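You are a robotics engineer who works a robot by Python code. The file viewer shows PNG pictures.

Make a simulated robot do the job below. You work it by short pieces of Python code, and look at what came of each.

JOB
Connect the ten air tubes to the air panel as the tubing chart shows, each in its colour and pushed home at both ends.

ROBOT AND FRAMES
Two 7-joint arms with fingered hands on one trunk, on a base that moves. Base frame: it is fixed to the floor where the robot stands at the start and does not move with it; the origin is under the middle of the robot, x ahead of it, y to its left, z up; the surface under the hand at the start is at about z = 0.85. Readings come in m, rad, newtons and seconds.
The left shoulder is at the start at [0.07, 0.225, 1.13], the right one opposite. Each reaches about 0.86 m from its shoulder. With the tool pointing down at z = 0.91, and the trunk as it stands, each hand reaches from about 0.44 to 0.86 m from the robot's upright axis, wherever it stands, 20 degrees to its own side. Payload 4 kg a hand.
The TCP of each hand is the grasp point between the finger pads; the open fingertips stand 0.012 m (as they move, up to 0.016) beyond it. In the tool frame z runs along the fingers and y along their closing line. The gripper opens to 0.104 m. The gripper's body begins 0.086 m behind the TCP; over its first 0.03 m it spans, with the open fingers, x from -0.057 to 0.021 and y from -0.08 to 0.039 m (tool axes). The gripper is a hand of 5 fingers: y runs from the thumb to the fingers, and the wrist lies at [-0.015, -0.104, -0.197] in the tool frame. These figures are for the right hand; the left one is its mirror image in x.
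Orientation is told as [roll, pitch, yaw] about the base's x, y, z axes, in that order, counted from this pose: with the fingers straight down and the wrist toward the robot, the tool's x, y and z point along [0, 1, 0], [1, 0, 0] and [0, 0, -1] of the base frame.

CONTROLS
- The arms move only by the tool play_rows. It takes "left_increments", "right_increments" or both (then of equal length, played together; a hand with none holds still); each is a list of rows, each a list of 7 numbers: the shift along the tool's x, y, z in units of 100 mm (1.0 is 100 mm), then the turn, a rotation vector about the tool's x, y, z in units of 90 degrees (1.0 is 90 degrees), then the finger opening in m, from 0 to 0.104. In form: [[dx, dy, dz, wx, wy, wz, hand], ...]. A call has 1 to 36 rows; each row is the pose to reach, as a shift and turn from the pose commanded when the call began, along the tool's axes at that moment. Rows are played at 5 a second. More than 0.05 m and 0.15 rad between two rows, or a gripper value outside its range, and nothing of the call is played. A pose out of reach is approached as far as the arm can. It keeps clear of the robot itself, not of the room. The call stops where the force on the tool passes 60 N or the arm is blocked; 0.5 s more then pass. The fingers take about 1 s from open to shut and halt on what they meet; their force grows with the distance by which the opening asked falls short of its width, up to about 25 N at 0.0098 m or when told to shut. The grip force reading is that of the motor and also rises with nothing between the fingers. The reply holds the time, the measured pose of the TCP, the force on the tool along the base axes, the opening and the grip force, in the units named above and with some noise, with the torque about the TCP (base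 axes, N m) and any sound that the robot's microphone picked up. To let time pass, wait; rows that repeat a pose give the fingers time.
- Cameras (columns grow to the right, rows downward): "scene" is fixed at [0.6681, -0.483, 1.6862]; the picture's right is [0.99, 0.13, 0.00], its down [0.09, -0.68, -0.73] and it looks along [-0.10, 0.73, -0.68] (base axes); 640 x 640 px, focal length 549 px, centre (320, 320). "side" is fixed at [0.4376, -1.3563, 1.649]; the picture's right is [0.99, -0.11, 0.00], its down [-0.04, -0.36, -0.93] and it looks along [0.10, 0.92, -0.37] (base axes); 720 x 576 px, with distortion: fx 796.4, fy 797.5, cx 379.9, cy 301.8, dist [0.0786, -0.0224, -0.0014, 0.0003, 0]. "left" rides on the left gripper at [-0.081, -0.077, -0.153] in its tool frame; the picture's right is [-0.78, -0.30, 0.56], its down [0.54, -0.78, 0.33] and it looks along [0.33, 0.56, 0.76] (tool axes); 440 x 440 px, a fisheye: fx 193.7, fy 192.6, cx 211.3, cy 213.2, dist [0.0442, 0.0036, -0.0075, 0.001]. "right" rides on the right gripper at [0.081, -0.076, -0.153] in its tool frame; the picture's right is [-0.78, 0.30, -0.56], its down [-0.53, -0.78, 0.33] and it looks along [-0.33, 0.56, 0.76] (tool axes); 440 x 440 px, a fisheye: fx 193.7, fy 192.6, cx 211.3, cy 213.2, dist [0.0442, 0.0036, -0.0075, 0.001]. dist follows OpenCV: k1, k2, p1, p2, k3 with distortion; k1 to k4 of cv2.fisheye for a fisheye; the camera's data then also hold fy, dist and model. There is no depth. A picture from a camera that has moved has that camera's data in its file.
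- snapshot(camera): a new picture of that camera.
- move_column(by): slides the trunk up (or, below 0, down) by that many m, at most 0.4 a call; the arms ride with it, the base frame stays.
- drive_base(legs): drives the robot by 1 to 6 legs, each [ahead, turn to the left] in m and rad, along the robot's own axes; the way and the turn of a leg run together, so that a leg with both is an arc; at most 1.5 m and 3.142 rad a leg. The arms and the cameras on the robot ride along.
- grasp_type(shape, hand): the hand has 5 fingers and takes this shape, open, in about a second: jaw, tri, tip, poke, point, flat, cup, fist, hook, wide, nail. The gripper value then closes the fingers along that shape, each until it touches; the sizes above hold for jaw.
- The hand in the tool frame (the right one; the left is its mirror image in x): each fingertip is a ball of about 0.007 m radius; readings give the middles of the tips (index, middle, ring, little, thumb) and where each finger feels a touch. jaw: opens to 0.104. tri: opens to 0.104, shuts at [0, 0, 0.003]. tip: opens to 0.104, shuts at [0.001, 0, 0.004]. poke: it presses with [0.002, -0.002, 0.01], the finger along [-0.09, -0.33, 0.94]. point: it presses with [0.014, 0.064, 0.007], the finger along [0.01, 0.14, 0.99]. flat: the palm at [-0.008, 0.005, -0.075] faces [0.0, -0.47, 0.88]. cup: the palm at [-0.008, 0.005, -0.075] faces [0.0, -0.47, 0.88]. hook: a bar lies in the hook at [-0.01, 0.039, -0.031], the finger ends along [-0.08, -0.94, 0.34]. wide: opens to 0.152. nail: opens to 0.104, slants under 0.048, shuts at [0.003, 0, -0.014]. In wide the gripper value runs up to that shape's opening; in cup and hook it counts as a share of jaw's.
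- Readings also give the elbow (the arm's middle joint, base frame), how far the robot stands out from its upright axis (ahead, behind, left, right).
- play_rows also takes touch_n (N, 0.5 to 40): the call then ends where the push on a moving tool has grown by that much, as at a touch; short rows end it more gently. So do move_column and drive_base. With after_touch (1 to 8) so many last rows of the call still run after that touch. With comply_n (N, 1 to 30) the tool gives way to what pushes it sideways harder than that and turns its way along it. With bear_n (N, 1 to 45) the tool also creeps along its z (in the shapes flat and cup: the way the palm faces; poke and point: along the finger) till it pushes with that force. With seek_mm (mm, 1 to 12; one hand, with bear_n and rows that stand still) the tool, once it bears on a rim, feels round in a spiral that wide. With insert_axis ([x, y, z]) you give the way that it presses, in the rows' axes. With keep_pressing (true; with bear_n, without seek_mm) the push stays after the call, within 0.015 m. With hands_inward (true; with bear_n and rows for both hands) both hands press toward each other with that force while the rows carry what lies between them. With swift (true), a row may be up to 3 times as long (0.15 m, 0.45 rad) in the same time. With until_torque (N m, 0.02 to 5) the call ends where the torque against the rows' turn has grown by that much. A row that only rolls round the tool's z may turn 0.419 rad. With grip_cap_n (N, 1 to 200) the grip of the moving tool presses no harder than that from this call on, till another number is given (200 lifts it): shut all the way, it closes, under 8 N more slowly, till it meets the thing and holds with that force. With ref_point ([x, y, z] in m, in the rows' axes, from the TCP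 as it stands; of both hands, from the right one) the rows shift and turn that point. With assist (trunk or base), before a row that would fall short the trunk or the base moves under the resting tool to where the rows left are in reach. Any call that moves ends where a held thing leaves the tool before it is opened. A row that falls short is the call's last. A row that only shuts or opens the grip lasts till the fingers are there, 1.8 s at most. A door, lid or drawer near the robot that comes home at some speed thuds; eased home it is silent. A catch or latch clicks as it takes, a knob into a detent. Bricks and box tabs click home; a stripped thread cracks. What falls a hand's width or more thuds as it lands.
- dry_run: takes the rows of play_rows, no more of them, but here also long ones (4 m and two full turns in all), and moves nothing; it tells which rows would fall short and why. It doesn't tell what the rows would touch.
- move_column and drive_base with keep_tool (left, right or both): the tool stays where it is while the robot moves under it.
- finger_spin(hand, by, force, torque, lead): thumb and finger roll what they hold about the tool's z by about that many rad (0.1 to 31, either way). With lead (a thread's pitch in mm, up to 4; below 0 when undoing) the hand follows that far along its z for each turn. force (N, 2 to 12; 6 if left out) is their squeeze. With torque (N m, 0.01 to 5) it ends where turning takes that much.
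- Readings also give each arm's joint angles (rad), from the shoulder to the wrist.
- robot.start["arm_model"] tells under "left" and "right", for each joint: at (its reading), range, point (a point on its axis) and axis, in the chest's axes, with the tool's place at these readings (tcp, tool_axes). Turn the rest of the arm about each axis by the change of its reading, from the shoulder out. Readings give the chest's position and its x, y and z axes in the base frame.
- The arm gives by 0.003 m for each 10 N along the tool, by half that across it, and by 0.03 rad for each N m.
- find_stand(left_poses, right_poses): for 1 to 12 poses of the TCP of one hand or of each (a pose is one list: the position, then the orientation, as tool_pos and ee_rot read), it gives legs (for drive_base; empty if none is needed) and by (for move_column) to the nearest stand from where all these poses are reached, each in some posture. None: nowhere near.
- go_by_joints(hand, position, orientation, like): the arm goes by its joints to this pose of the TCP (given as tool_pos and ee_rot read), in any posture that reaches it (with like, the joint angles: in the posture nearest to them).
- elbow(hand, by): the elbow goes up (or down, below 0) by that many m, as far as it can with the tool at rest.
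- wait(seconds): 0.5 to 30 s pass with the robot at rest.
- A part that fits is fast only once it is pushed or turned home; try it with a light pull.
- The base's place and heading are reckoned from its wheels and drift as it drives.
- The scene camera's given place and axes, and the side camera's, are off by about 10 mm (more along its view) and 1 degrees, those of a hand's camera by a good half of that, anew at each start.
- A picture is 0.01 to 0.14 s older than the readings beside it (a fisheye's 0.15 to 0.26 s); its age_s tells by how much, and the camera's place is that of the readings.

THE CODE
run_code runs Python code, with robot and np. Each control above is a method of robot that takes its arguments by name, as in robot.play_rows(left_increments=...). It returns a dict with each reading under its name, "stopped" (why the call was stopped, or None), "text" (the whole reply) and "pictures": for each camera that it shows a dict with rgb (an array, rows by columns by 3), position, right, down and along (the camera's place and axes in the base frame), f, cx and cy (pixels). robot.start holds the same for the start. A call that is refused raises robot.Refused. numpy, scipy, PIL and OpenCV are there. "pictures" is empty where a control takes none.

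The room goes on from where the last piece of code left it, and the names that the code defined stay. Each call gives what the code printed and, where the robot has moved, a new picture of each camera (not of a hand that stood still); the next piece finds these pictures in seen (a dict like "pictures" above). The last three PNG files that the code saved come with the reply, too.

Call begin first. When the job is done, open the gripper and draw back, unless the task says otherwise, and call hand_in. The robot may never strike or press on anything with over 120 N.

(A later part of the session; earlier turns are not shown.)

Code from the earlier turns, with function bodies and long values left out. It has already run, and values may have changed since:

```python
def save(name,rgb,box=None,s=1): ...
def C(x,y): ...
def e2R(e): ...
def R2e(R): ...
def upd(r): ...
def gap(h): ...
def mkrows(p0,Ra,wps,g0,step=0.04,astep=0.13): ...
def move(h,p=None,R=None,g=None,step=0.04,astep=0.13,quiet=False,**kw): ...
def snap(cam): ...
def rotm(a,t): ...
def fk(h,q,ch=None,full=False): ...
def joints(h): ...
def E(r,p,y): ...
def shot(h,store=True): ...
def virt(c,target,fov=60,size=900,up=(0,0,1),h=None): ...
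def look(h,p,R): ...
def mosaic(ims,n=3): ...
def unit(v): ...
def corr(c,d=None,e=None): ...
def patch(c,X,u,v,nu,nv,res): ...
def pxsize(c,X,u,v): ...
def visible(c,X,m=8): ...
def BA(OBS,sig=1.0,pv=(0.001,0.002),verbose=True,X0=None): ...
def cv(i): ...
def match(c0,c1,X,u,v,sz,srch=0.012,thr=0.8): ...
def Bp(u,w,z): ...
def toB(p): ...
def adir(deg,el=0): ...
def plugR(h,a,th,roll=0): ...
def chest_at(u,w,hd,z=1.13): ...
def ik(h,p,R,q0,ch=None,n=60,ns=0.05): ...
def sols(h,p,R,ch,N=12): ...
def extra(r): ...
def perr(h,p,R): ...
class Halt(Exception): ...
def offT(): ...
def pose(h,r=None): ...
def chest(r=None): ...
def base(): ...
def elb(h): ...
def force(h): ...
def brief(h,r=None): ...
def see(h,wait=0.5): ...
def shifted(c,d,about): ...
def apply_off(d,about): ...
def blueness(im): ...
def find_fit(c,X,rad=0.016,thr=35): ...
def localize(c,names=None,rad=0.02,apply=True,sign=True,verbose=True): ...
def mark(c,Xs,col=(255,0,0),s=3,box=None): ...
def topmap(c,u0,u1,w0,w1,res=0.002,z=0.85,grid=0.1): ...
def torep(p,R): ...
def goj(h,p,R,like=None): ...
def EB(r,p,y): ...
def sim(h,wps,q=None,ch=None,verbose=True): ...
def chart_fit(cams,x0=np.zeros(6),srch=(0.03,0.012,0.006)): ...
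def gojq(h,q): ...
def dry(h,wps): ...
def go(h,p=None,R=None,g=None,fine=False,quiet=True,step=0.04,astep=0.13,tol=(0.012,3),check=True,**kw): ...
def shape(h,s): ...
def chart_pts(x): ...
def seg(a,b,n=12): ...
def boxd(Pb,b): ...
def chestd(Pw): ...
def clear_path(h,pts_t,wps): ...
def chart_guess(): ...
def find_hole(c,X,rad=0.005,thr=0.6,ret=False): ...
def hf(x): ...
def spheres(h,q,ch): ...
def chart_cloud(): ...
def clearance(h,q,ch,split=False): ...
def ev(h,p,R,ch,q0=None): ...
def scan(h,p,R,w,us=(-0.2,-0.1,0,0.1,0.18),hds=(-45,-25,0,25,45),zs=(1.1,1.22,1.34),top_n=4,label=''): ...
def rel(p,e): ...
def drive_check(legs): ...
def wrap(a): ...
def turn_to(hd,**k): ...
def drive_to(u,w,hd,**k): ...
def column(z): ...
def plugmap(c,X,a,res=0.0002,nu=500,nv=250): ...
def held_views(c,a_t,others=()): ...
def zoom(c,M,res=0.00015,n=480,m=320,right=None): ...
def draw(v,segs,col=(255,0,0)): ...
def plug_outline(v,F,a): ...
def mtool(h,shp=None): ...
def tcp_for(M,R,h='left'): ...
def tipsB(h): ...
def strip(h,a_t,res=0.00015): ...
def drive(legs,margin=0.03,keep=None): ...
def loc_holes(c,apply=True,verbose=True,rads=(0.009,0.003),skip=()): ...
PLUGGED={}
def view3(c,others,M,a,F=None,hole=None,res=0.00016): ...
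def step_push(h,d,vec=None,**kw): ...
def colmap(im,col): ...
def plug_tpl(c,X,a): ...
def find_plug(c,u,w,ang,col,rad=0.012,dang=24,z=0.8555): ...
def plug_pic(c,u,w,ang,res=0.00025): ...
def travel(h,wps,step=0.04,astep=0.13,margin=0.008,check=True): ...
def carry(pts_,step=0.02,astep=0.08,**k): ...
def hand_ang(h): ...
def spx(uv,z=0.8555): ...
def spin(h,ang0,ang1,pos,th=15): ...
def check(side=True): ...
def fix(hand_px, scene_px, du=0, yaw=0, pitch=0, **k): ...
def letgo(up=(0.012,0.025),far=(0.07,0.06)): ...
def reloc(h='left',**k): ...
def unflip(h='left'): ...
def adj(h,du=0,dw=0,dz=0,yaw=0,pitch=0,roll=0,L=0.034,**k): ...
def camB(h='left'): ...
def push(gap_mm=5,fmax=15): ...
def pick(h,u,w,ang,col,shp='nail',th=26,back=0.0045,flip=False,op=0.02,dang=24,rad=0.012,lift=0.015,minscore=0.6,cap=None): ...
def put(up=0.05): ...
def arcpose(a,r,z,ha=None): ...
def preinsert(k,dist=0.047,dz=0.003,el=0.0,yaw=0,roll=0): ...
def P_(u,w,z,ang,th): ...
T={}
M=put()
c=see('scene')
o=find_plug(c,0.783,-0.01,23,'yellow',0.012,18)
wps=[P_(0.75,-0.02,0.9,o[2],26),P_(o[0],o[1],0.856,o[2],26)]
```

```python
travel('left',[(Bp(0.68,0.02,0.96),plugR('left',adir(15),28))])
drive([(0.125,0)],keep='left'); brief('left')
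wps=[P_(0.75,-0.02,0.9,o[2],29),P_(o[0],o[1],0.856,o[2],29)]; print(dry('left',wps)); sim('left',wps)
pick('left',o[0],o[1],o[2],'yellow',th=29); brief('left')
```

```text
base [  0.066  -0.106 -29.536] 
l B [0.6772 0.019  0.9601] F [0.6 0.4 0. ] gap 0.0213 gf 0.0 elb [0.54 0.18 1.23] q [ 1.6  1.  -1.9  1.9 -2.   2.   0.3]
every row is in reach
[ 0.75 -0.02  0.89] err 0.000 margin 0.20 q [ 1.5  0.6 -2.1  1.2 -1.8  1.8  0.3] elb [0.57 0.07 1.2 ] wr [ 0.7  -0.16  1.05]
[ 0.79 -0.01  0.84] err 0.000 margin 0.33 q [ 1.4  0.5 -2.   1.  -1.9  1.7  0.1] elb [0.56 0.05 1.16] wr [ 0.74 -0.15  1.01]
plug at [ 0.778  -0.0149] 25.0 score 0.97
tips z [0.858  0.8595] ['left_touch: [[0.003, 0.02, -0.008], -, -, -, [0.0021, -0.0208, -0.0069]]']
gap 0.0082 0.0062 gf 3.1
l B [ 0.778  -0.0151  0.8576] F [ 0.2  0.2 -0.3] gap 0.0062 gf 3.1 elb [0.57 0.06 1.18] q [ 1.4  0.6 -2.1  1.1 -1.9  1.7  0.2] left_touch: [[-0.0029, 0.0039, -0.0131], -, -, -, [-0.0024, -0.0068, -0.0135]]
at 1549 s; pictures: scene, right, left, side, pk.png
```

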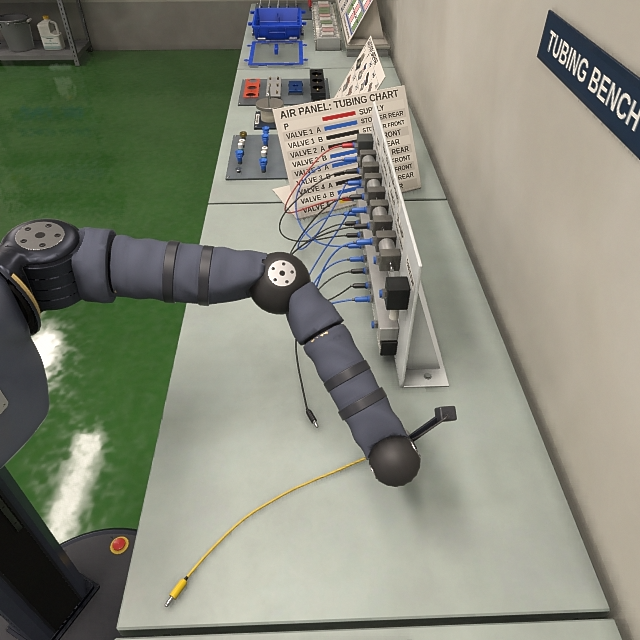

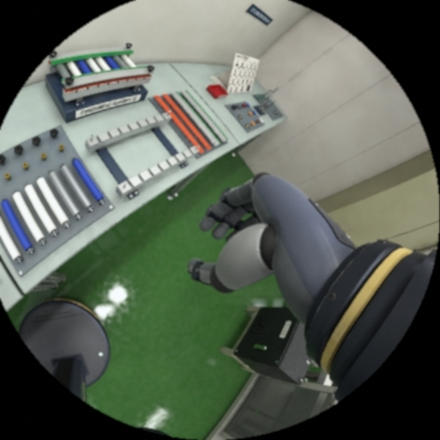

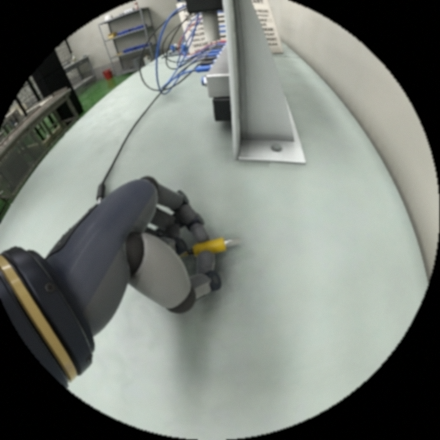

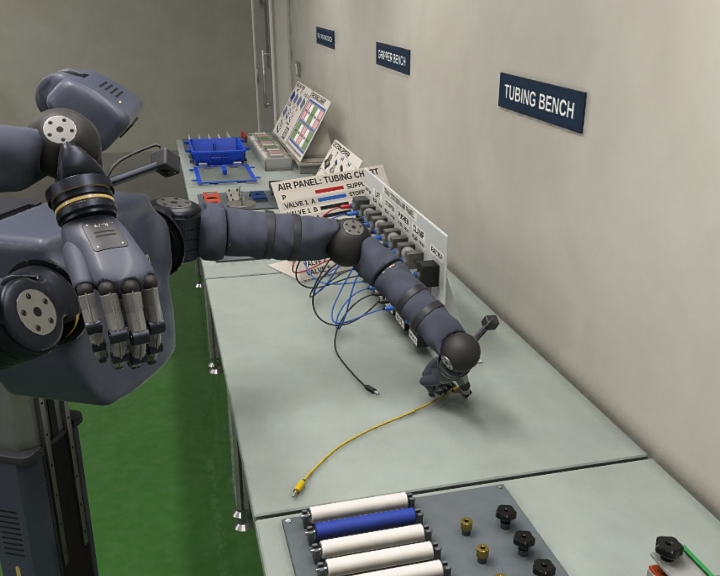

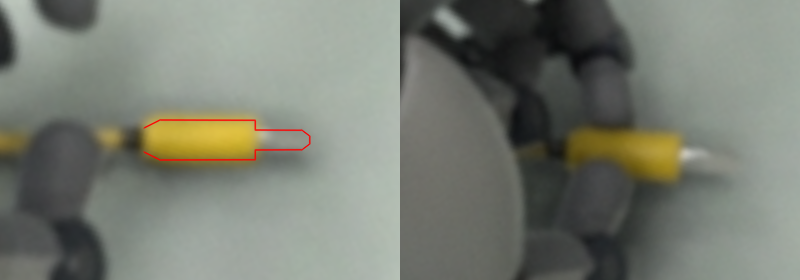

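```python
carry([(0.73,0.04,0.905,25),(0.66,0.12,0.93,15)])
drive([(-0.125,0)],keep='left'); brief('left')
carry([(0.63,0.20,0.945,3)])
preinsert('V5',dist=0.05,dz=0.003,el=-2,yaw=3,roll=-8)
```

```text
base [ -0.041  -0.049 -29.02 ] 
l B [0.6658 0.1234 0.9173] F [-0.5  0.6  0.5] gap 0.0063 gf 3.3 elb [0.44 0.23 1.23] q [ 1.6  0.9 -2.1  1.5 -2.1  1.7  0. ] left_touch: [[-0.0031, 0.0035, -0.0131], -, -, -, [-0.0027, -0.0074, -0.0127]]
loc_holes: only 1
l B [0.695  0.2232 0.919 ] F [-0.1  0.  -0.3] gap 0.0048 gf 4.9 elb [0.39 0.32 1.23] q [ 1.7  1.2 -2.1  1.5 -2.2  1.3 -0.3] left_touch: [[-0.0008, 0.0032, -0.0086], -, -, -, [-0.0008, -0.0071, -0.0088]]
down(w,z) per view [[-0.95, -0.3], [-0.69, -0.72], [-0.41, -0.91]]
cam [0.701 0.171 1.101]
at 1562 s; pictures: scene, right, left, side, a.png
```

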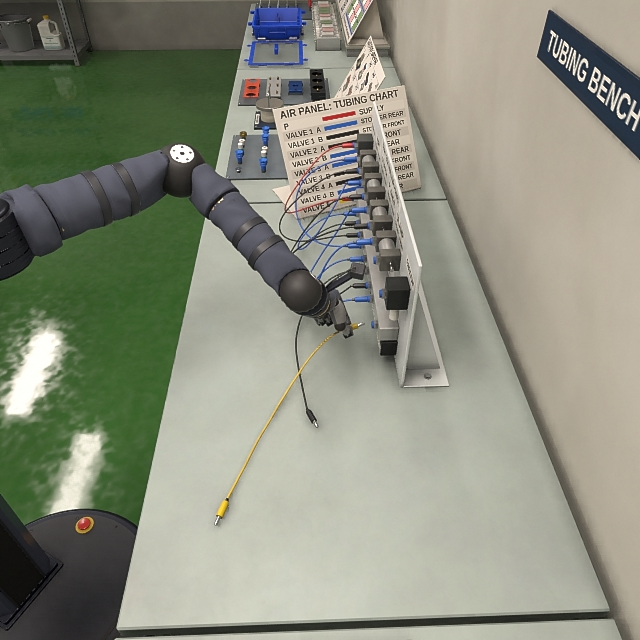

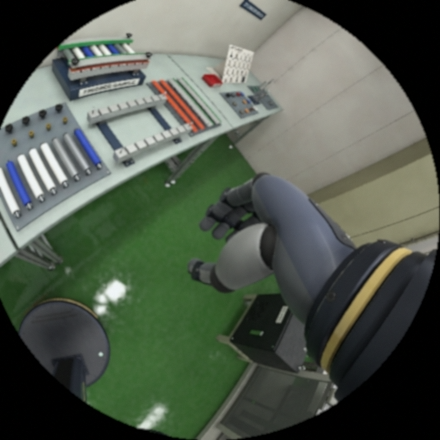

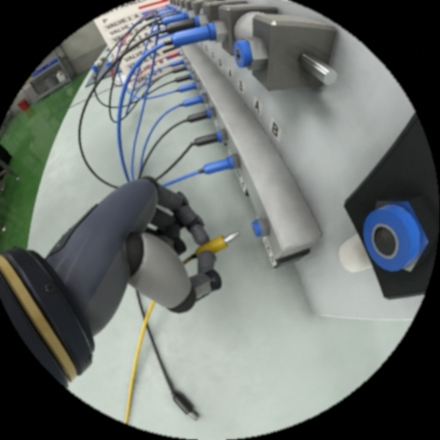

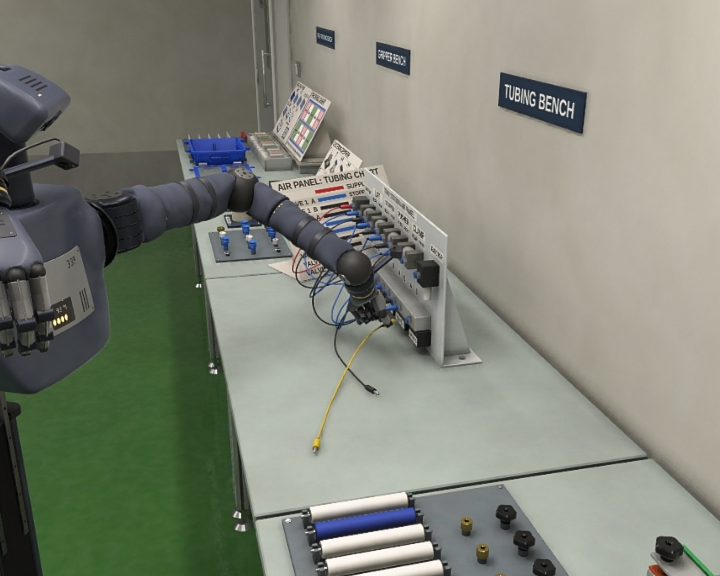

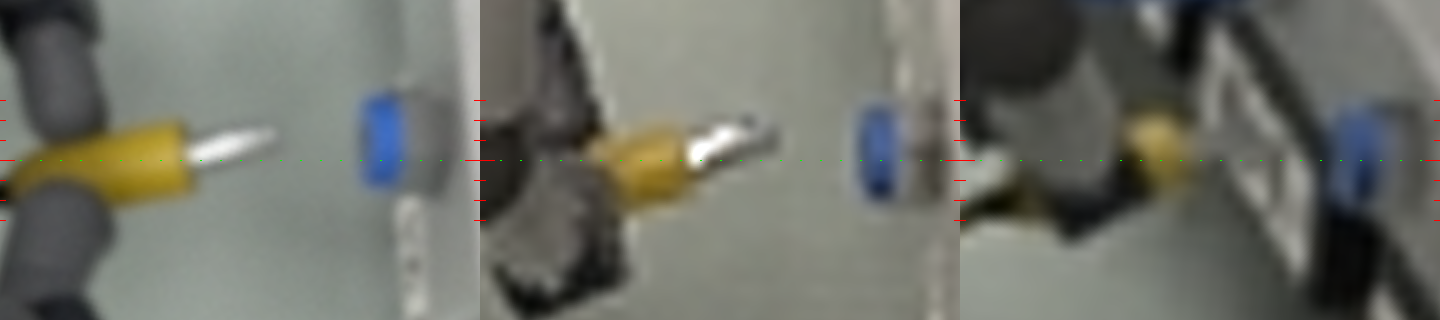

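```python
carry([(0.665,0.20,0.925,12),(0.655,0.175,0.876,35)])
M=put(up=0.04); print(M)
pick('left',M[0]+0.003,M[1]+0.002,32,'yellow',th=28); brief('left')
```

```text
[0.655  0.1742 0.8586]
plug at [0.6631 0.1721] 28.0 score 0.97
tips z [0.8579 0.858 ] ['left_touch: [-, -, -, -, [0.0009, -0.0202, -0.0072]]']
gap 0.0081 0.0066 gf 3.5
l B [0.6619 0.1741 0.8573] F [0.  0.1 0.3] gap 0.0066 gf 3.5 elb [0.44 0.22 1.2 ] q [ 1.4  0.9 -2.1  1.3 -2.   1.6  0.1] left_touch: [[-0.0032, 0.0037, -0.0129], -, -, -, [-0.0021, -0.0077, -0.0137]]
at 1580 s; pictures: scene, left, side, pk.png
```

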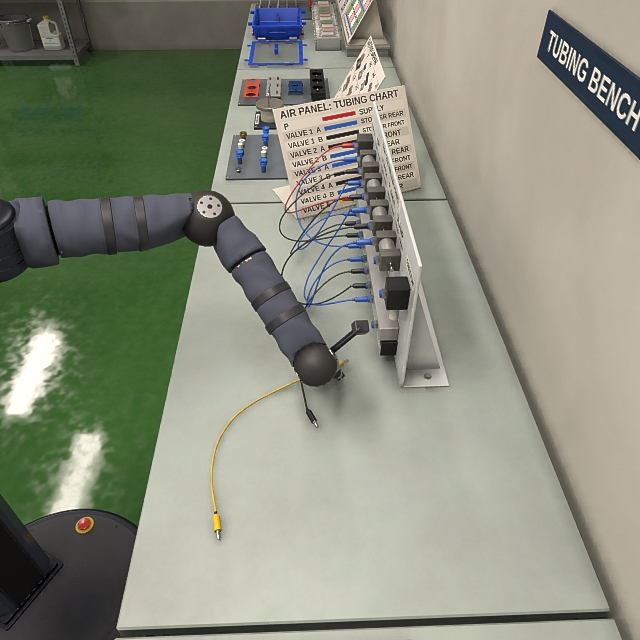

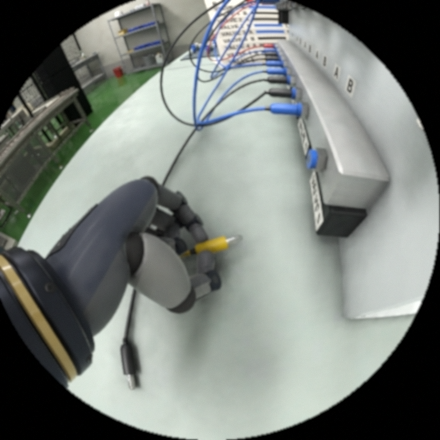

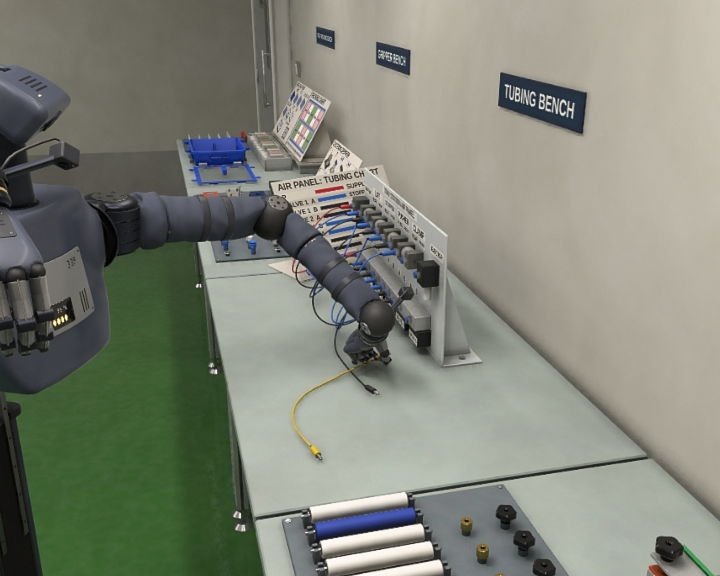

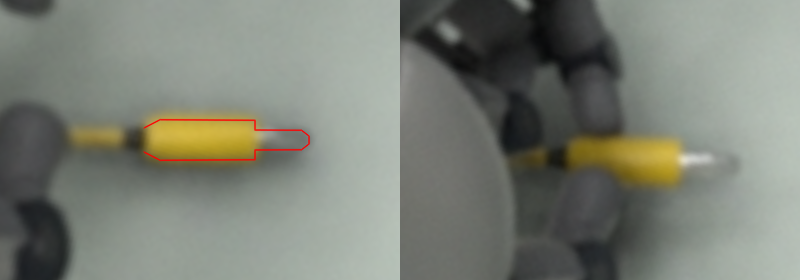

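```python
carry([(0.648,0.205,0.93,8)],step=0.012)
preinsert('V5',dist=0.05,dz=0.003,el=-2,yaw=2,roll=-8)
```

```text
loc_holes: only 1
l B [0.6951 0.2231 0.9197] F [ 0.3 -0.  -0.2] gap 0.0058 gf 4.6 elb [0.38 0.32 1.23] q [ 1.7  1.3 -2.1  1.5 -2.2  1.4 -0.3] left_touch: [[-0.0021, 0.0035, -0.0105], -, -, -, [-0.0028, -0.0064, -0.0131]]
down(w,z) per view [[-0.95, -0.31], [-0.69, -0.72], [-0.41, -0.91]]
cam [0.703 0.17  1.101]
at 1588 s; pictures: scene, left, side, a.png
```

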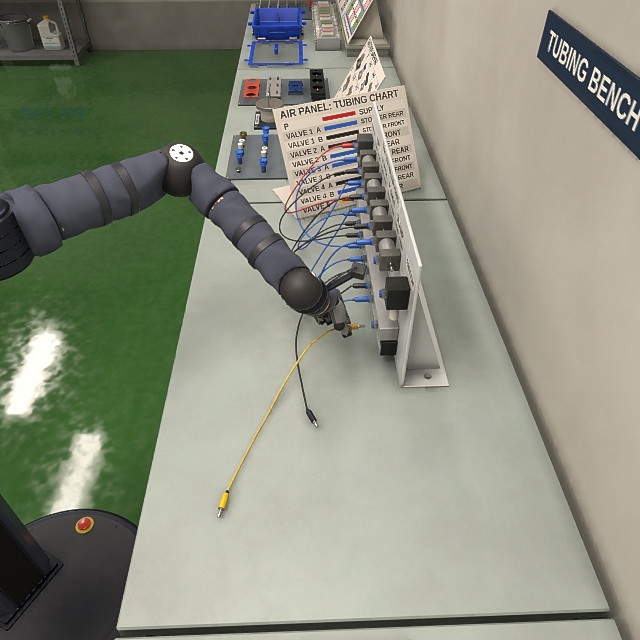

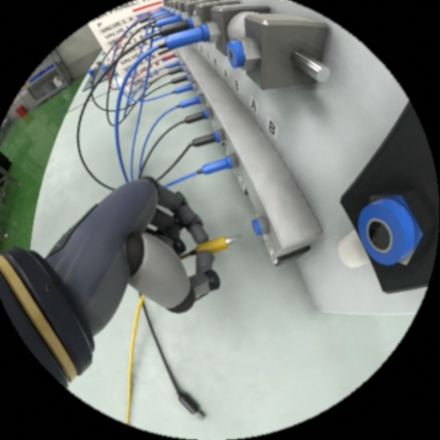

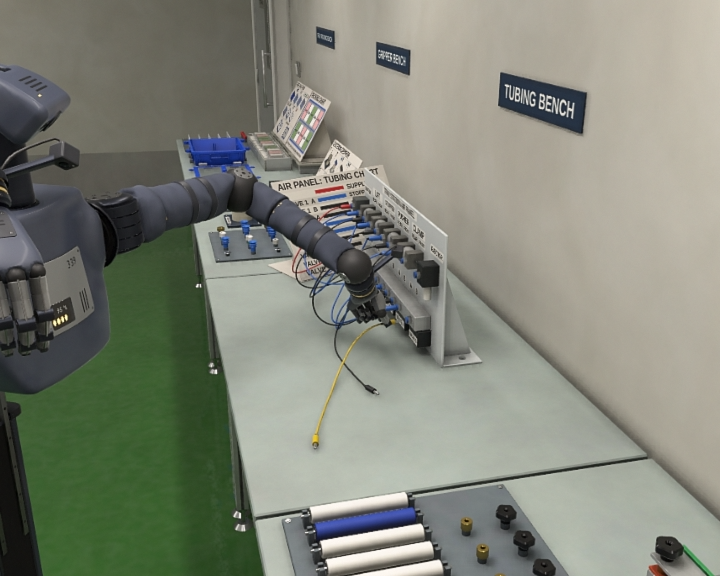

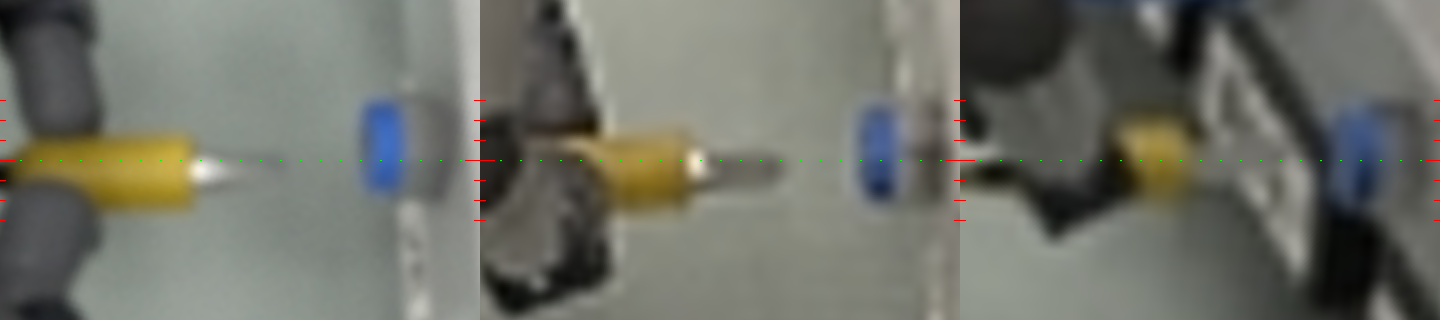

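```python
fix(25,14,du=7); check(); print(camB('left'))
```

```text
fix dw,dz mm [ 4.6 -1.3]
l B [0.7022 0.225  0.9174] F [-0.2  0.1 -0.1] gap 0.0058 gf 4.5 elb [0.39 0.32 1.24] q [ 1.6  1.2 -2.1  1.5 -2.2  1.3 -0.4] left_touch: [[-0.0021, 0.004, -0.0111], -, -, -, [-0.0016, -0.0069, -0.0112]]
down(w,z) per view [[-0.96, -0.29], [-0.69, -0.72], [-0.41, -0.91]]
[0.71  0.172 1.099]
at 1590 s; pictures: scene, left, side, a.png
```

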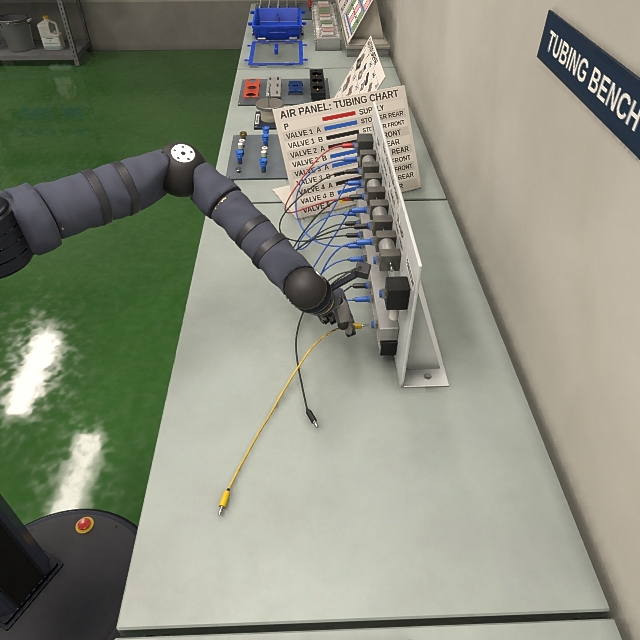

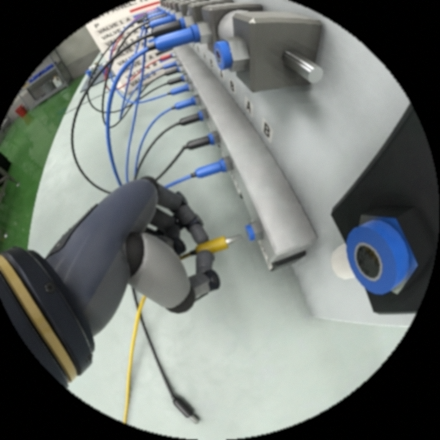

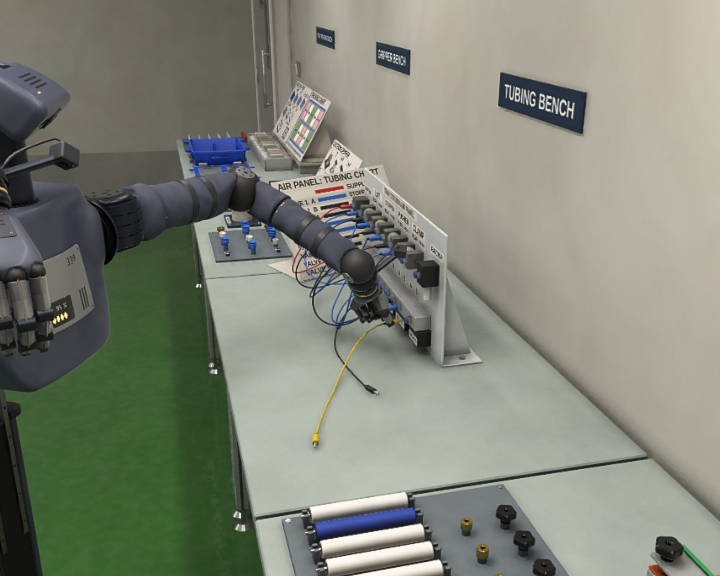

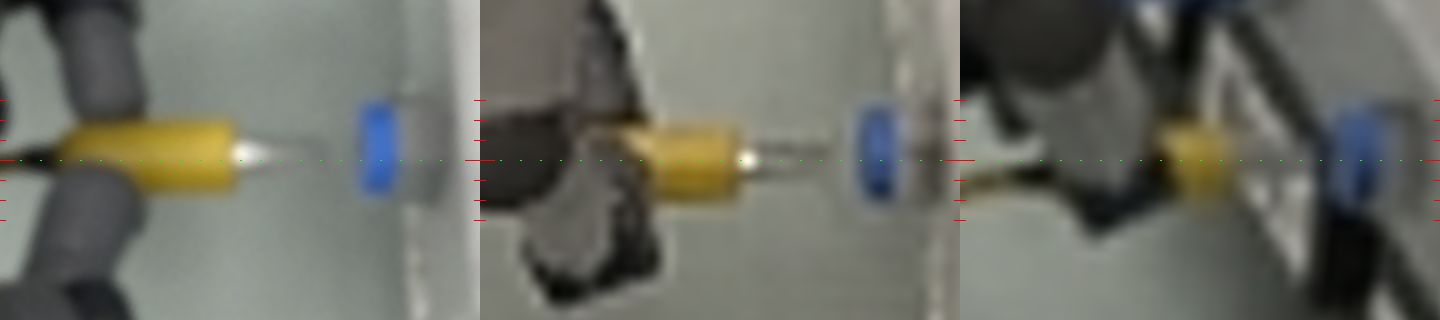

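```python
fix(5,6); push(5); letgo(); print(PLUGGED); brief('left')
c=see('scene')
for n,(px,col,a) in dict(t3B=((311,417),'black',-65),tV5=((226,498),'yellow',-105)).items():
    u,w=spx(px); T[n]=find_plug(c,u,w,a,col,0.03,24); print(n,np.round(T[n],3))
```

```text
fix dw,dz mm [0.6 0.7]
3:-0/0/0 5:0/-0/-0 7:-0/-0/-1 9:1/-0/-1 11:2/-0/-0 13:4/-1/-0 15:3/-2/-0 17:5/-2/-1 19:7/-2/-1 21:8/-2/-0 23:10/-1/-1 25:10/-1/-1 27:10/-1/-1 heard: snap 29:14/-2/-2 31:16/-2/0
pull -14 -11 -6 -3 2 4
{'1A': 'blue', '1B': 'black', '2A': 'black', 'P': 'red', 'SUP': 'red', '2B': 'blue', 'LR': 'blue', 'LF': 'black', 'SR': 'blue', 'SF': 'black', '3A': 'blue', '3B': 'black', '4A': 'black', '4B': 'blue', 'PR': 'blue', 'PF': 'black', 'CR': 'blue', 'V5': 'yellow'}
l B [0.6516 0.228  0.978 ] F [ 0.2  0.2 -0.2] gap 0.016 gf 0.1 elb [0.35 0.36 1.24] q [ 1.8  1.4 -2.   1.8 -2.2  1.5 -0.4]
t3B [  0.613   0.053 -67.      0.88 ]
tV5 [   0.468   -0.102 -105.       0.972]
at 1611 s; pictures: scene, left, side, a.png
```

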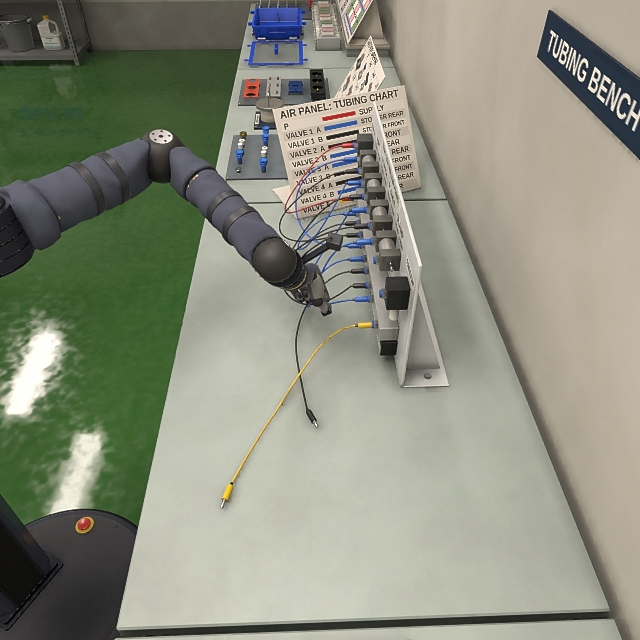

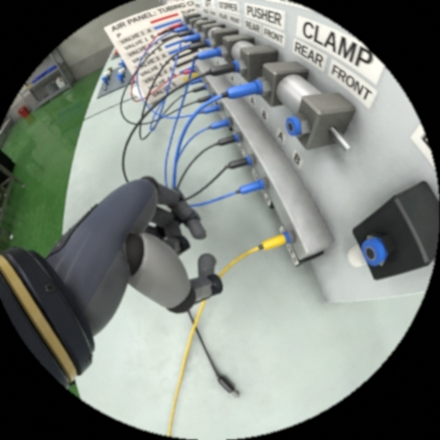

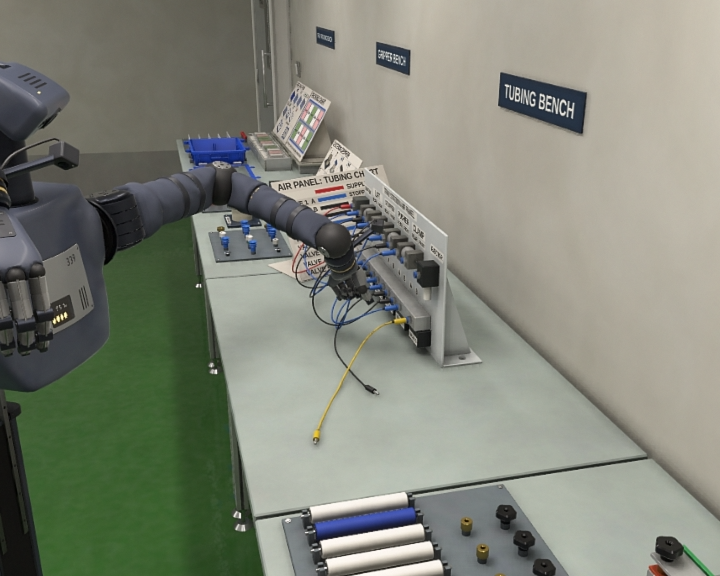

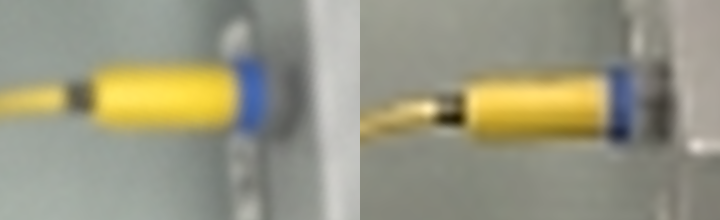

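```python
go('left',g=0.02); o=T['tV5']
wps=[(Bp(0.60,0.08,0.99),plugR('left',adir(-35),22)),(Bp(0.52,-0.05,0.95),plugR('left',adir(-85),18)),P_(o[0]+0.009,o[1]+0.034,0.90,o[2],18),P_(o[0],o[1],0.857,o[2],18)]
print(dry('left',wps)); sim('left',wps)
travel('left',wps[:2])
pick('left',o[0],o[1],o[2],'yellow',th=18); brief('left')
```

```text
every row is in reach
[0.6  0.08 0.99] err 0.000 margin 0.40 q [ 1.4  1.3 -1.7  2.1 -2.4  1.6 -0.7] elb [0.37 0.34 1.22] wr [0.47 0.04 1.17]
[ 0.52 -0.05  0.95] err 0.000 margin 0.27 q [ 1.2  1.2 -1.5  2.2 -2.6  1.2 -1.2] elb [0.38 0.32 1.19] wr [0.41 0.02 1.13]
[ 0.48 -0.07  0.89] err 0.000 margin 0.13 q [ 0.9  1.2 -1.4  2.2 -2.7  0.9 -1.5] elb [0.37 0.33 1.16] wr [0.4  0.03 1.07]
[ 0.47 -0.1   0.84] err 0.000 margin 0.01 q [ 0.7  1.1 -1.3  2.1 -2.9  1.  -1.5] elb [0.37 0.3  1.1 ] wr [ 0.39 -0.    1.03]
plug at [ 0.4642 -0.0994] -106.0 score 0.97
tips z [0.8586 0.8593] ['left_touch: [-, -, -, -, [0.0019, -0.0203, -0.0077]]']
gap 0.0075 0.0069 gf 2.4
l B [ 0.4667 -0.0947  0.8579] F [ 0.2 -0.2 -0.1] gap 0.0069 gf 2.4 elb [0.36 0.31 1.11] q [ 0.7  1.1 -1.2  2.1 -2.8  1.  -1.5] left_touch: [[-0.003, 0.0046, -0.0125], -, -, -, [-0.0025, -0.0067, -0.0143]]
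at 1627 s; pictures: scene, left, side, pk.png
```

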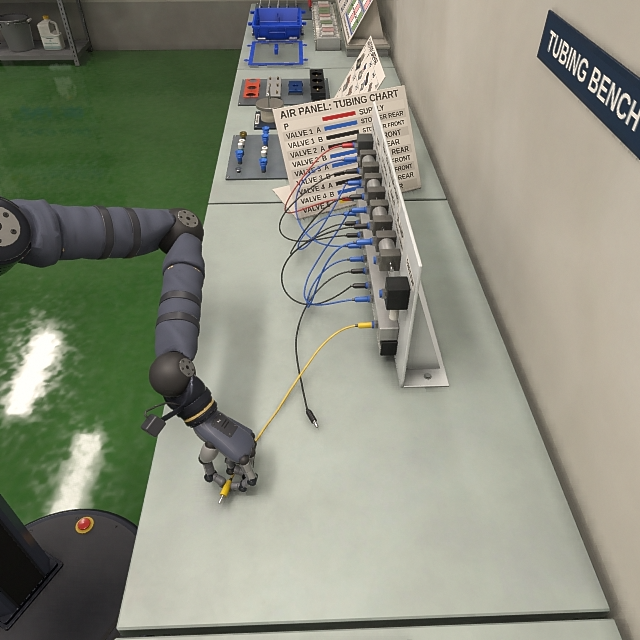

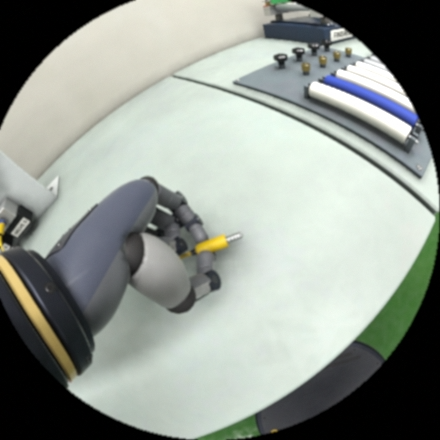

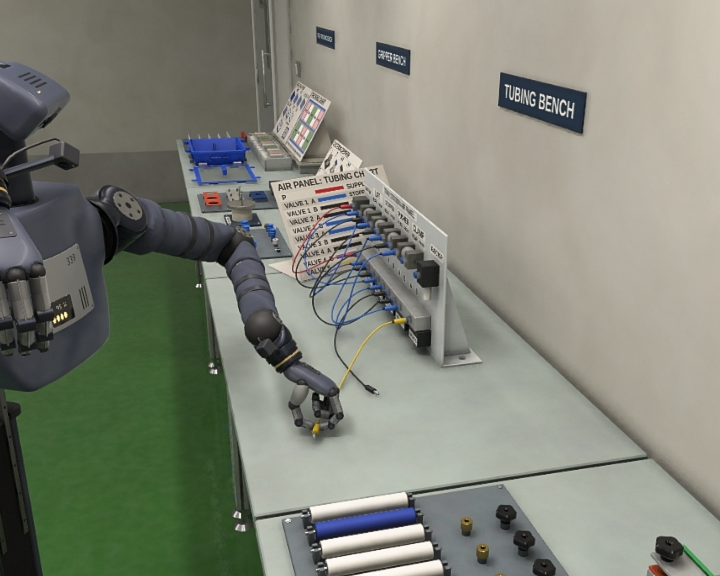

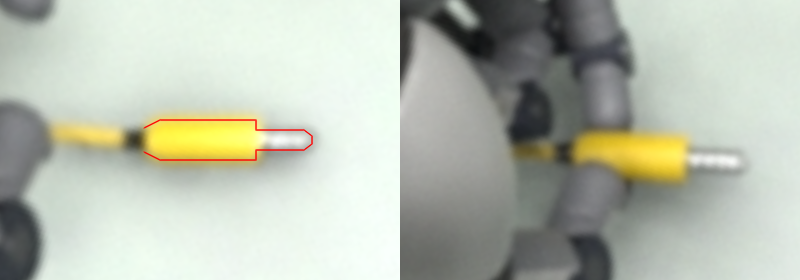

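```python
carry([(0.50,-0.06,0.90,-80),(0.55,0.02,0.95,-40),(0.60,0.10,1.01,-15)]); brief('left'); print(chest()[0][2])
wps=[P_(0.635,0.16,1.06,0,18),P_(0.65,0.17,1.073,0,18),P_(0.72,0.17,1.06,0,15)]; print(dry('left',wps)); sim('left',wps)
```

```text
l B [0.5986 0.0977 0.9964] F [0.  0.  0.9] gap 0.0069 gf 3.0 elb [0.39 0.31 1.18] q [ 1.1  1.2 -1.2  2.  -2.4  2.  -0.6] left_touch: [[-0.0041, 0.0042, -0.0138], -, -, -, [-0.0027, -0.0075, -0.0133]]
1.2337
every row is in reach
[0.64 0.16 1.05] err 0.000 margin 0.05 q [ 1.6  1.2 -1.7  1.8 -2.1  2.  -0.5] elb [0.39 0.31 1.24] wr [0.56 0.06 1.23]
[0.65 0.17 1.06] err 0.000 margin 0.11 q [ 1.8  1.2 -1.8  1.7 -2.1  1.9 -0.6] elb [0.39 0.31 1.26] wr [0.58 0.07 1.24]
[0.72 0.17 1.05] err 0.000 margin 0.26 q [ 1.8  1.  -1.9  1.3 -2.1  1.7 -0.7] elb [0.42 0.27 1.27] wr [0.66 0.07 1.23]
at 1632 s; pictures: scene, left, side
```

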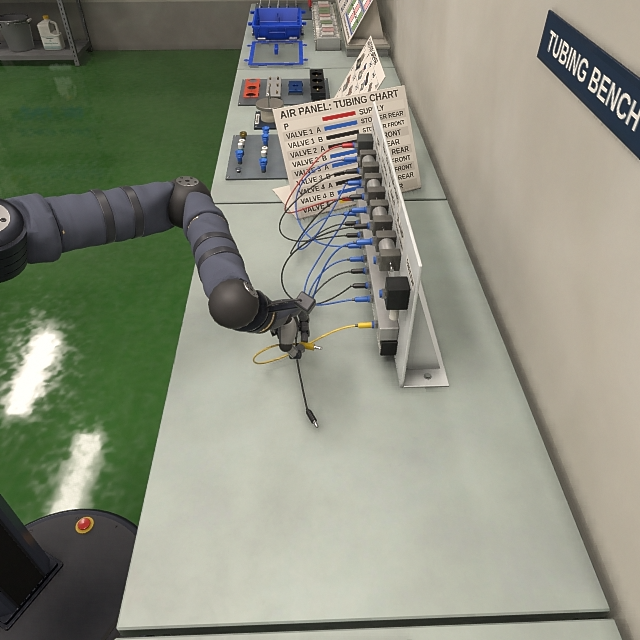

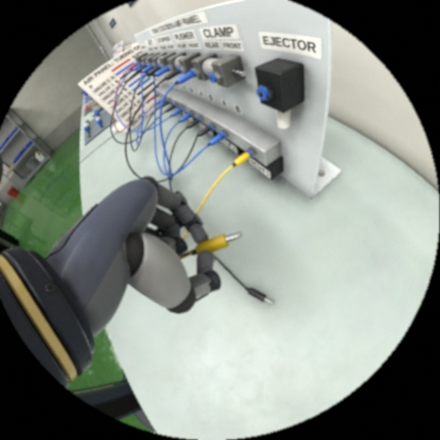

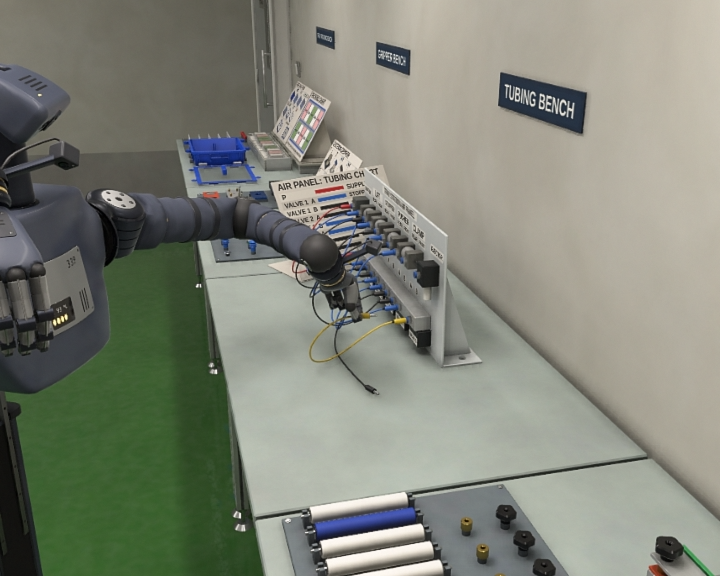

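```python
r=upd(robot.elbow(hand='left',by=0.08)); brief('left')
carry([(0.635,0.16,1.055,0)])
preinsert('EJ',dist=0.05,dz=0.003,el=0,yaw=2)
```

```text
l B [0.5983 0.0975 0.9959] F [-0.2  0.2 -0.1] gap 0.0069 gf 2.9 elb [0.4  0.31 1.23] q [ 1.5  1.2 -1.7  2.  -2.2  1.8 -0.5] left_touch: [[-0.0032, 0.0037, -0.0125], -, -, -, [-0.0031, -0.0072, -0.0141]]
loc_holes: only 0
l B [0.6927 0.1705 1.0471] F [ 0.4  0.1 -0.3] gap 0.006 gf 4.7 elb [0.41 0.29 1.24] q [ 1.6  1.1 -1.6  1.5 -2.2  1.9 -0.6] left_touch: [[-0.003, 0.0043, -0.0123], -, -, -, [-0.0033, -0.0064, -0.0129]]
down(w,z) per view [[-0.9, -0.44], [-0.65, -0.76], [-0.35, -0.94]]
cam [0.725 0.094 1.218]
at 1641 s; pictures: scene, left, side, a.png
```

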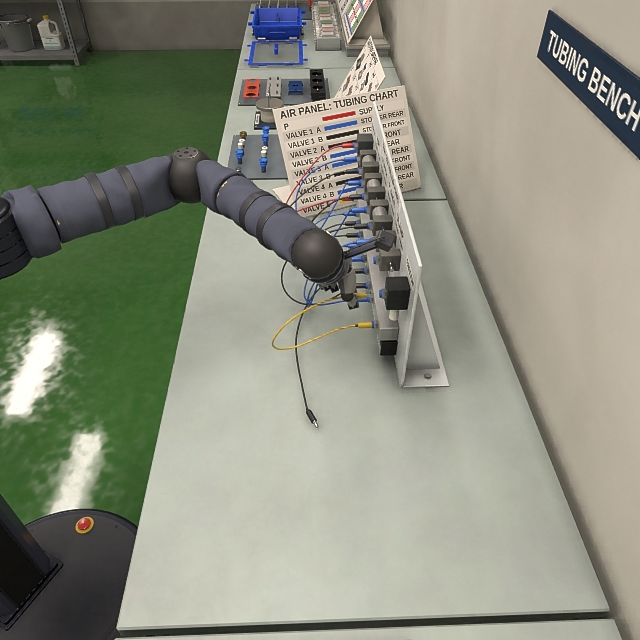

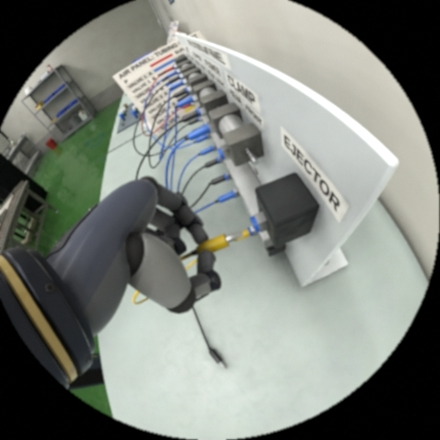

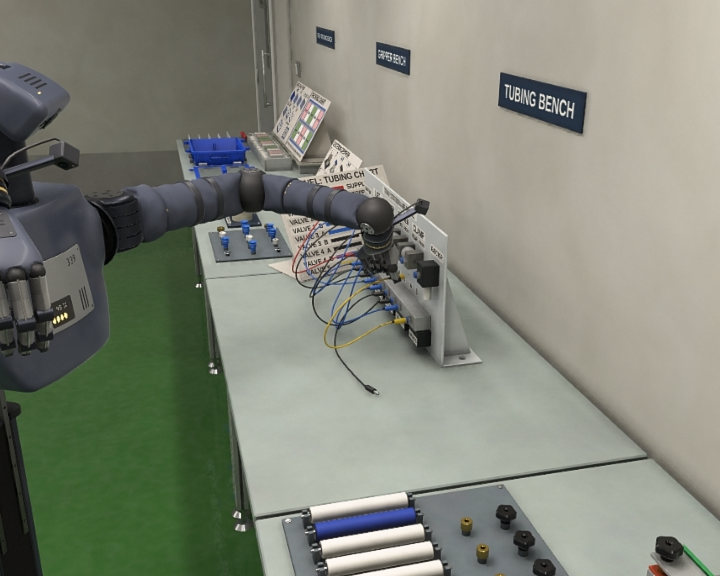

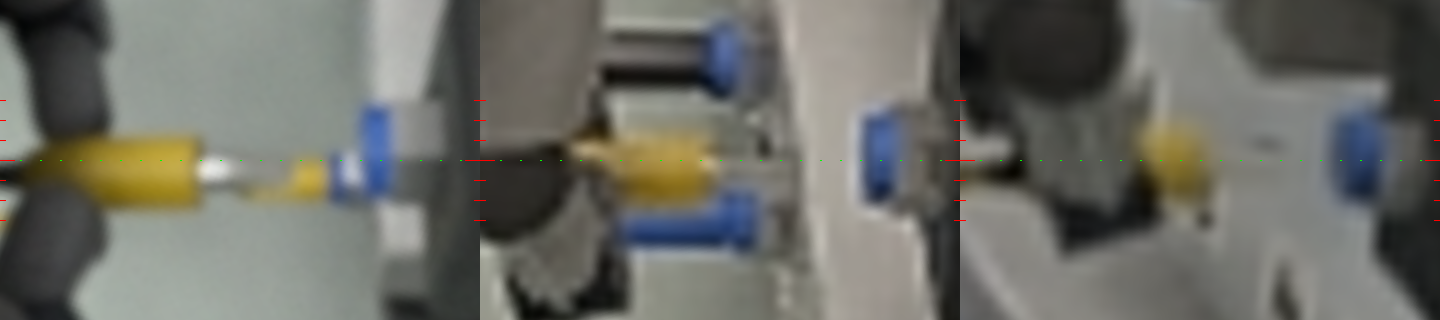

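```python
fix(22,16,du=6); check()
```

```text
fix dw,dz mm [3.9 0.1]
l B [0.6998 0.1735 1.0471] F [ 0.1 -0.2 -0.5] gap 0.006 gf 4.1 elb [0.41 0.29 1.24] q [ 1.6  1.1 -1.6  1.5 -2.2  1.9 -0.7] left_touch: [[-0.0031, 0.0039, -0.0126], -, -, -, [-0.0034, -0.0069, -0.0129]]
down(w,z) per view [[-0.91, -0.41], [-0.65, -0.76], [-0.35, -0.94]]
at 1642 s; pictures: scene, left, side, a.png
```

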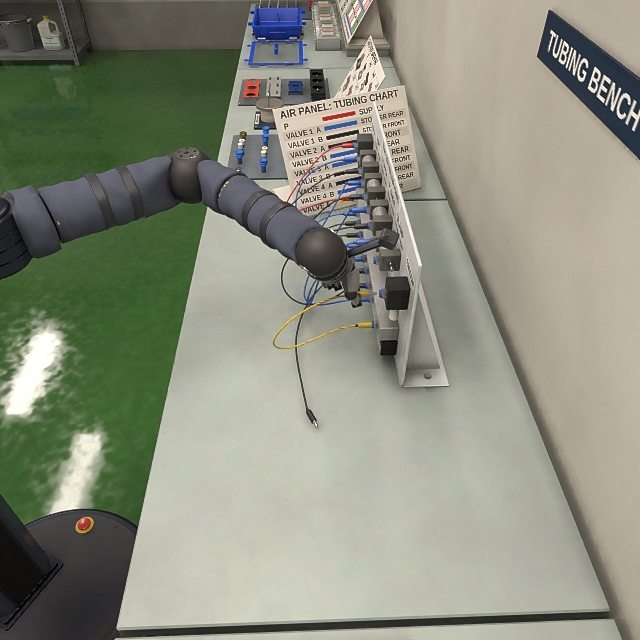

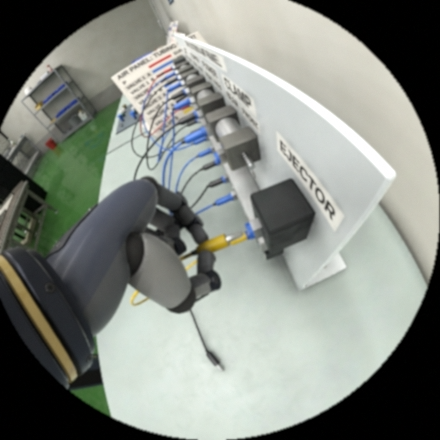

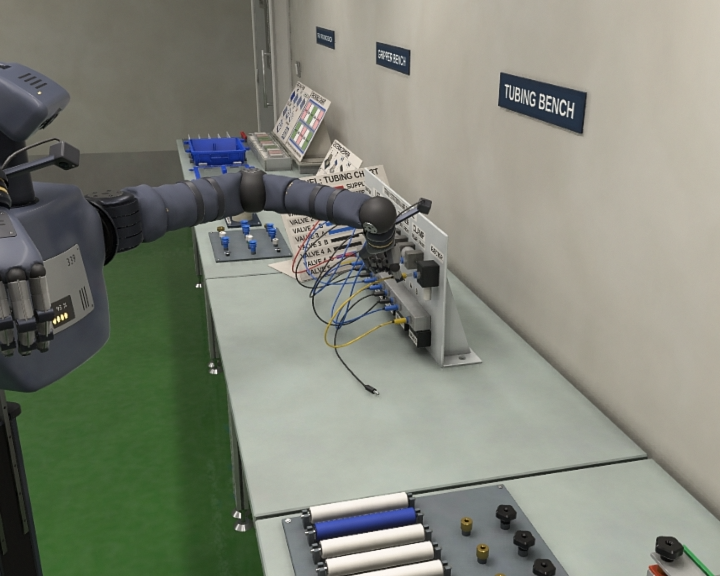

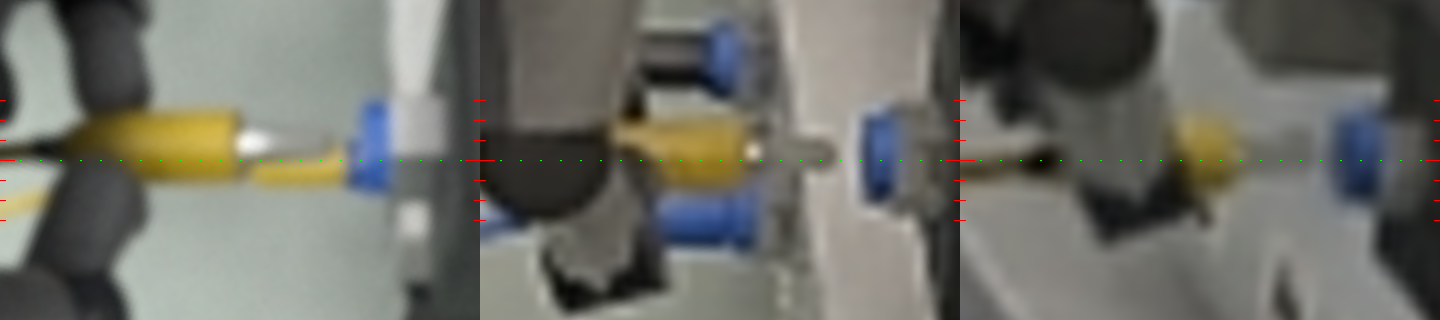

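```python
fix(0,-2); push(4.5); letgo(far=(0.05,0.05)); print(PLUGGED); brief('left')
```

```text
fix dw,dz mm [ 0.3 -0.7]
3:-0/-0/1 5:0/0/-0 7:-0/0/-0 9:1/0/-0 11:3/-0/-0 13:4/0/-1 15:3/-1/-0 17:5/-1/1 19:8/-0/0 21:9/-1/0 23:11/-1/-0 25:10/-1/0 27:10/-1/-0 heard: snap 29:13/-1/-1 31:16/-0/-0
pull -13 -10 -6 -2 -1 1 2 4
{'1A': 'blue', '1B': 'black', '2A': 'black', 'P': 'red', 'SUP': 'red', '2B': 'blue', 'LR': 'blue', 'LF': 'black', 'SR': 'blue', 'SF': 'black', '3A': 'blue', '3B': 'black', '4A': 'black', '4B': 'blue', 'PR': 'blue', 'PF': 'black', 'CR': 'blue', 'V5': 'yellow', 'EJ': 'yellow'}
l B [0.6718 0.1738 1.0942] F [ 0.2 -0.1 -0.2] gap 0.0167 gf 0.0 elb [0.4  0.31 1.25] q [ 1.7  1.2 -1.6  1.6 -2.2  2.  -0.7]
at 1665 s; pictures: scene, left, side, a.png
```

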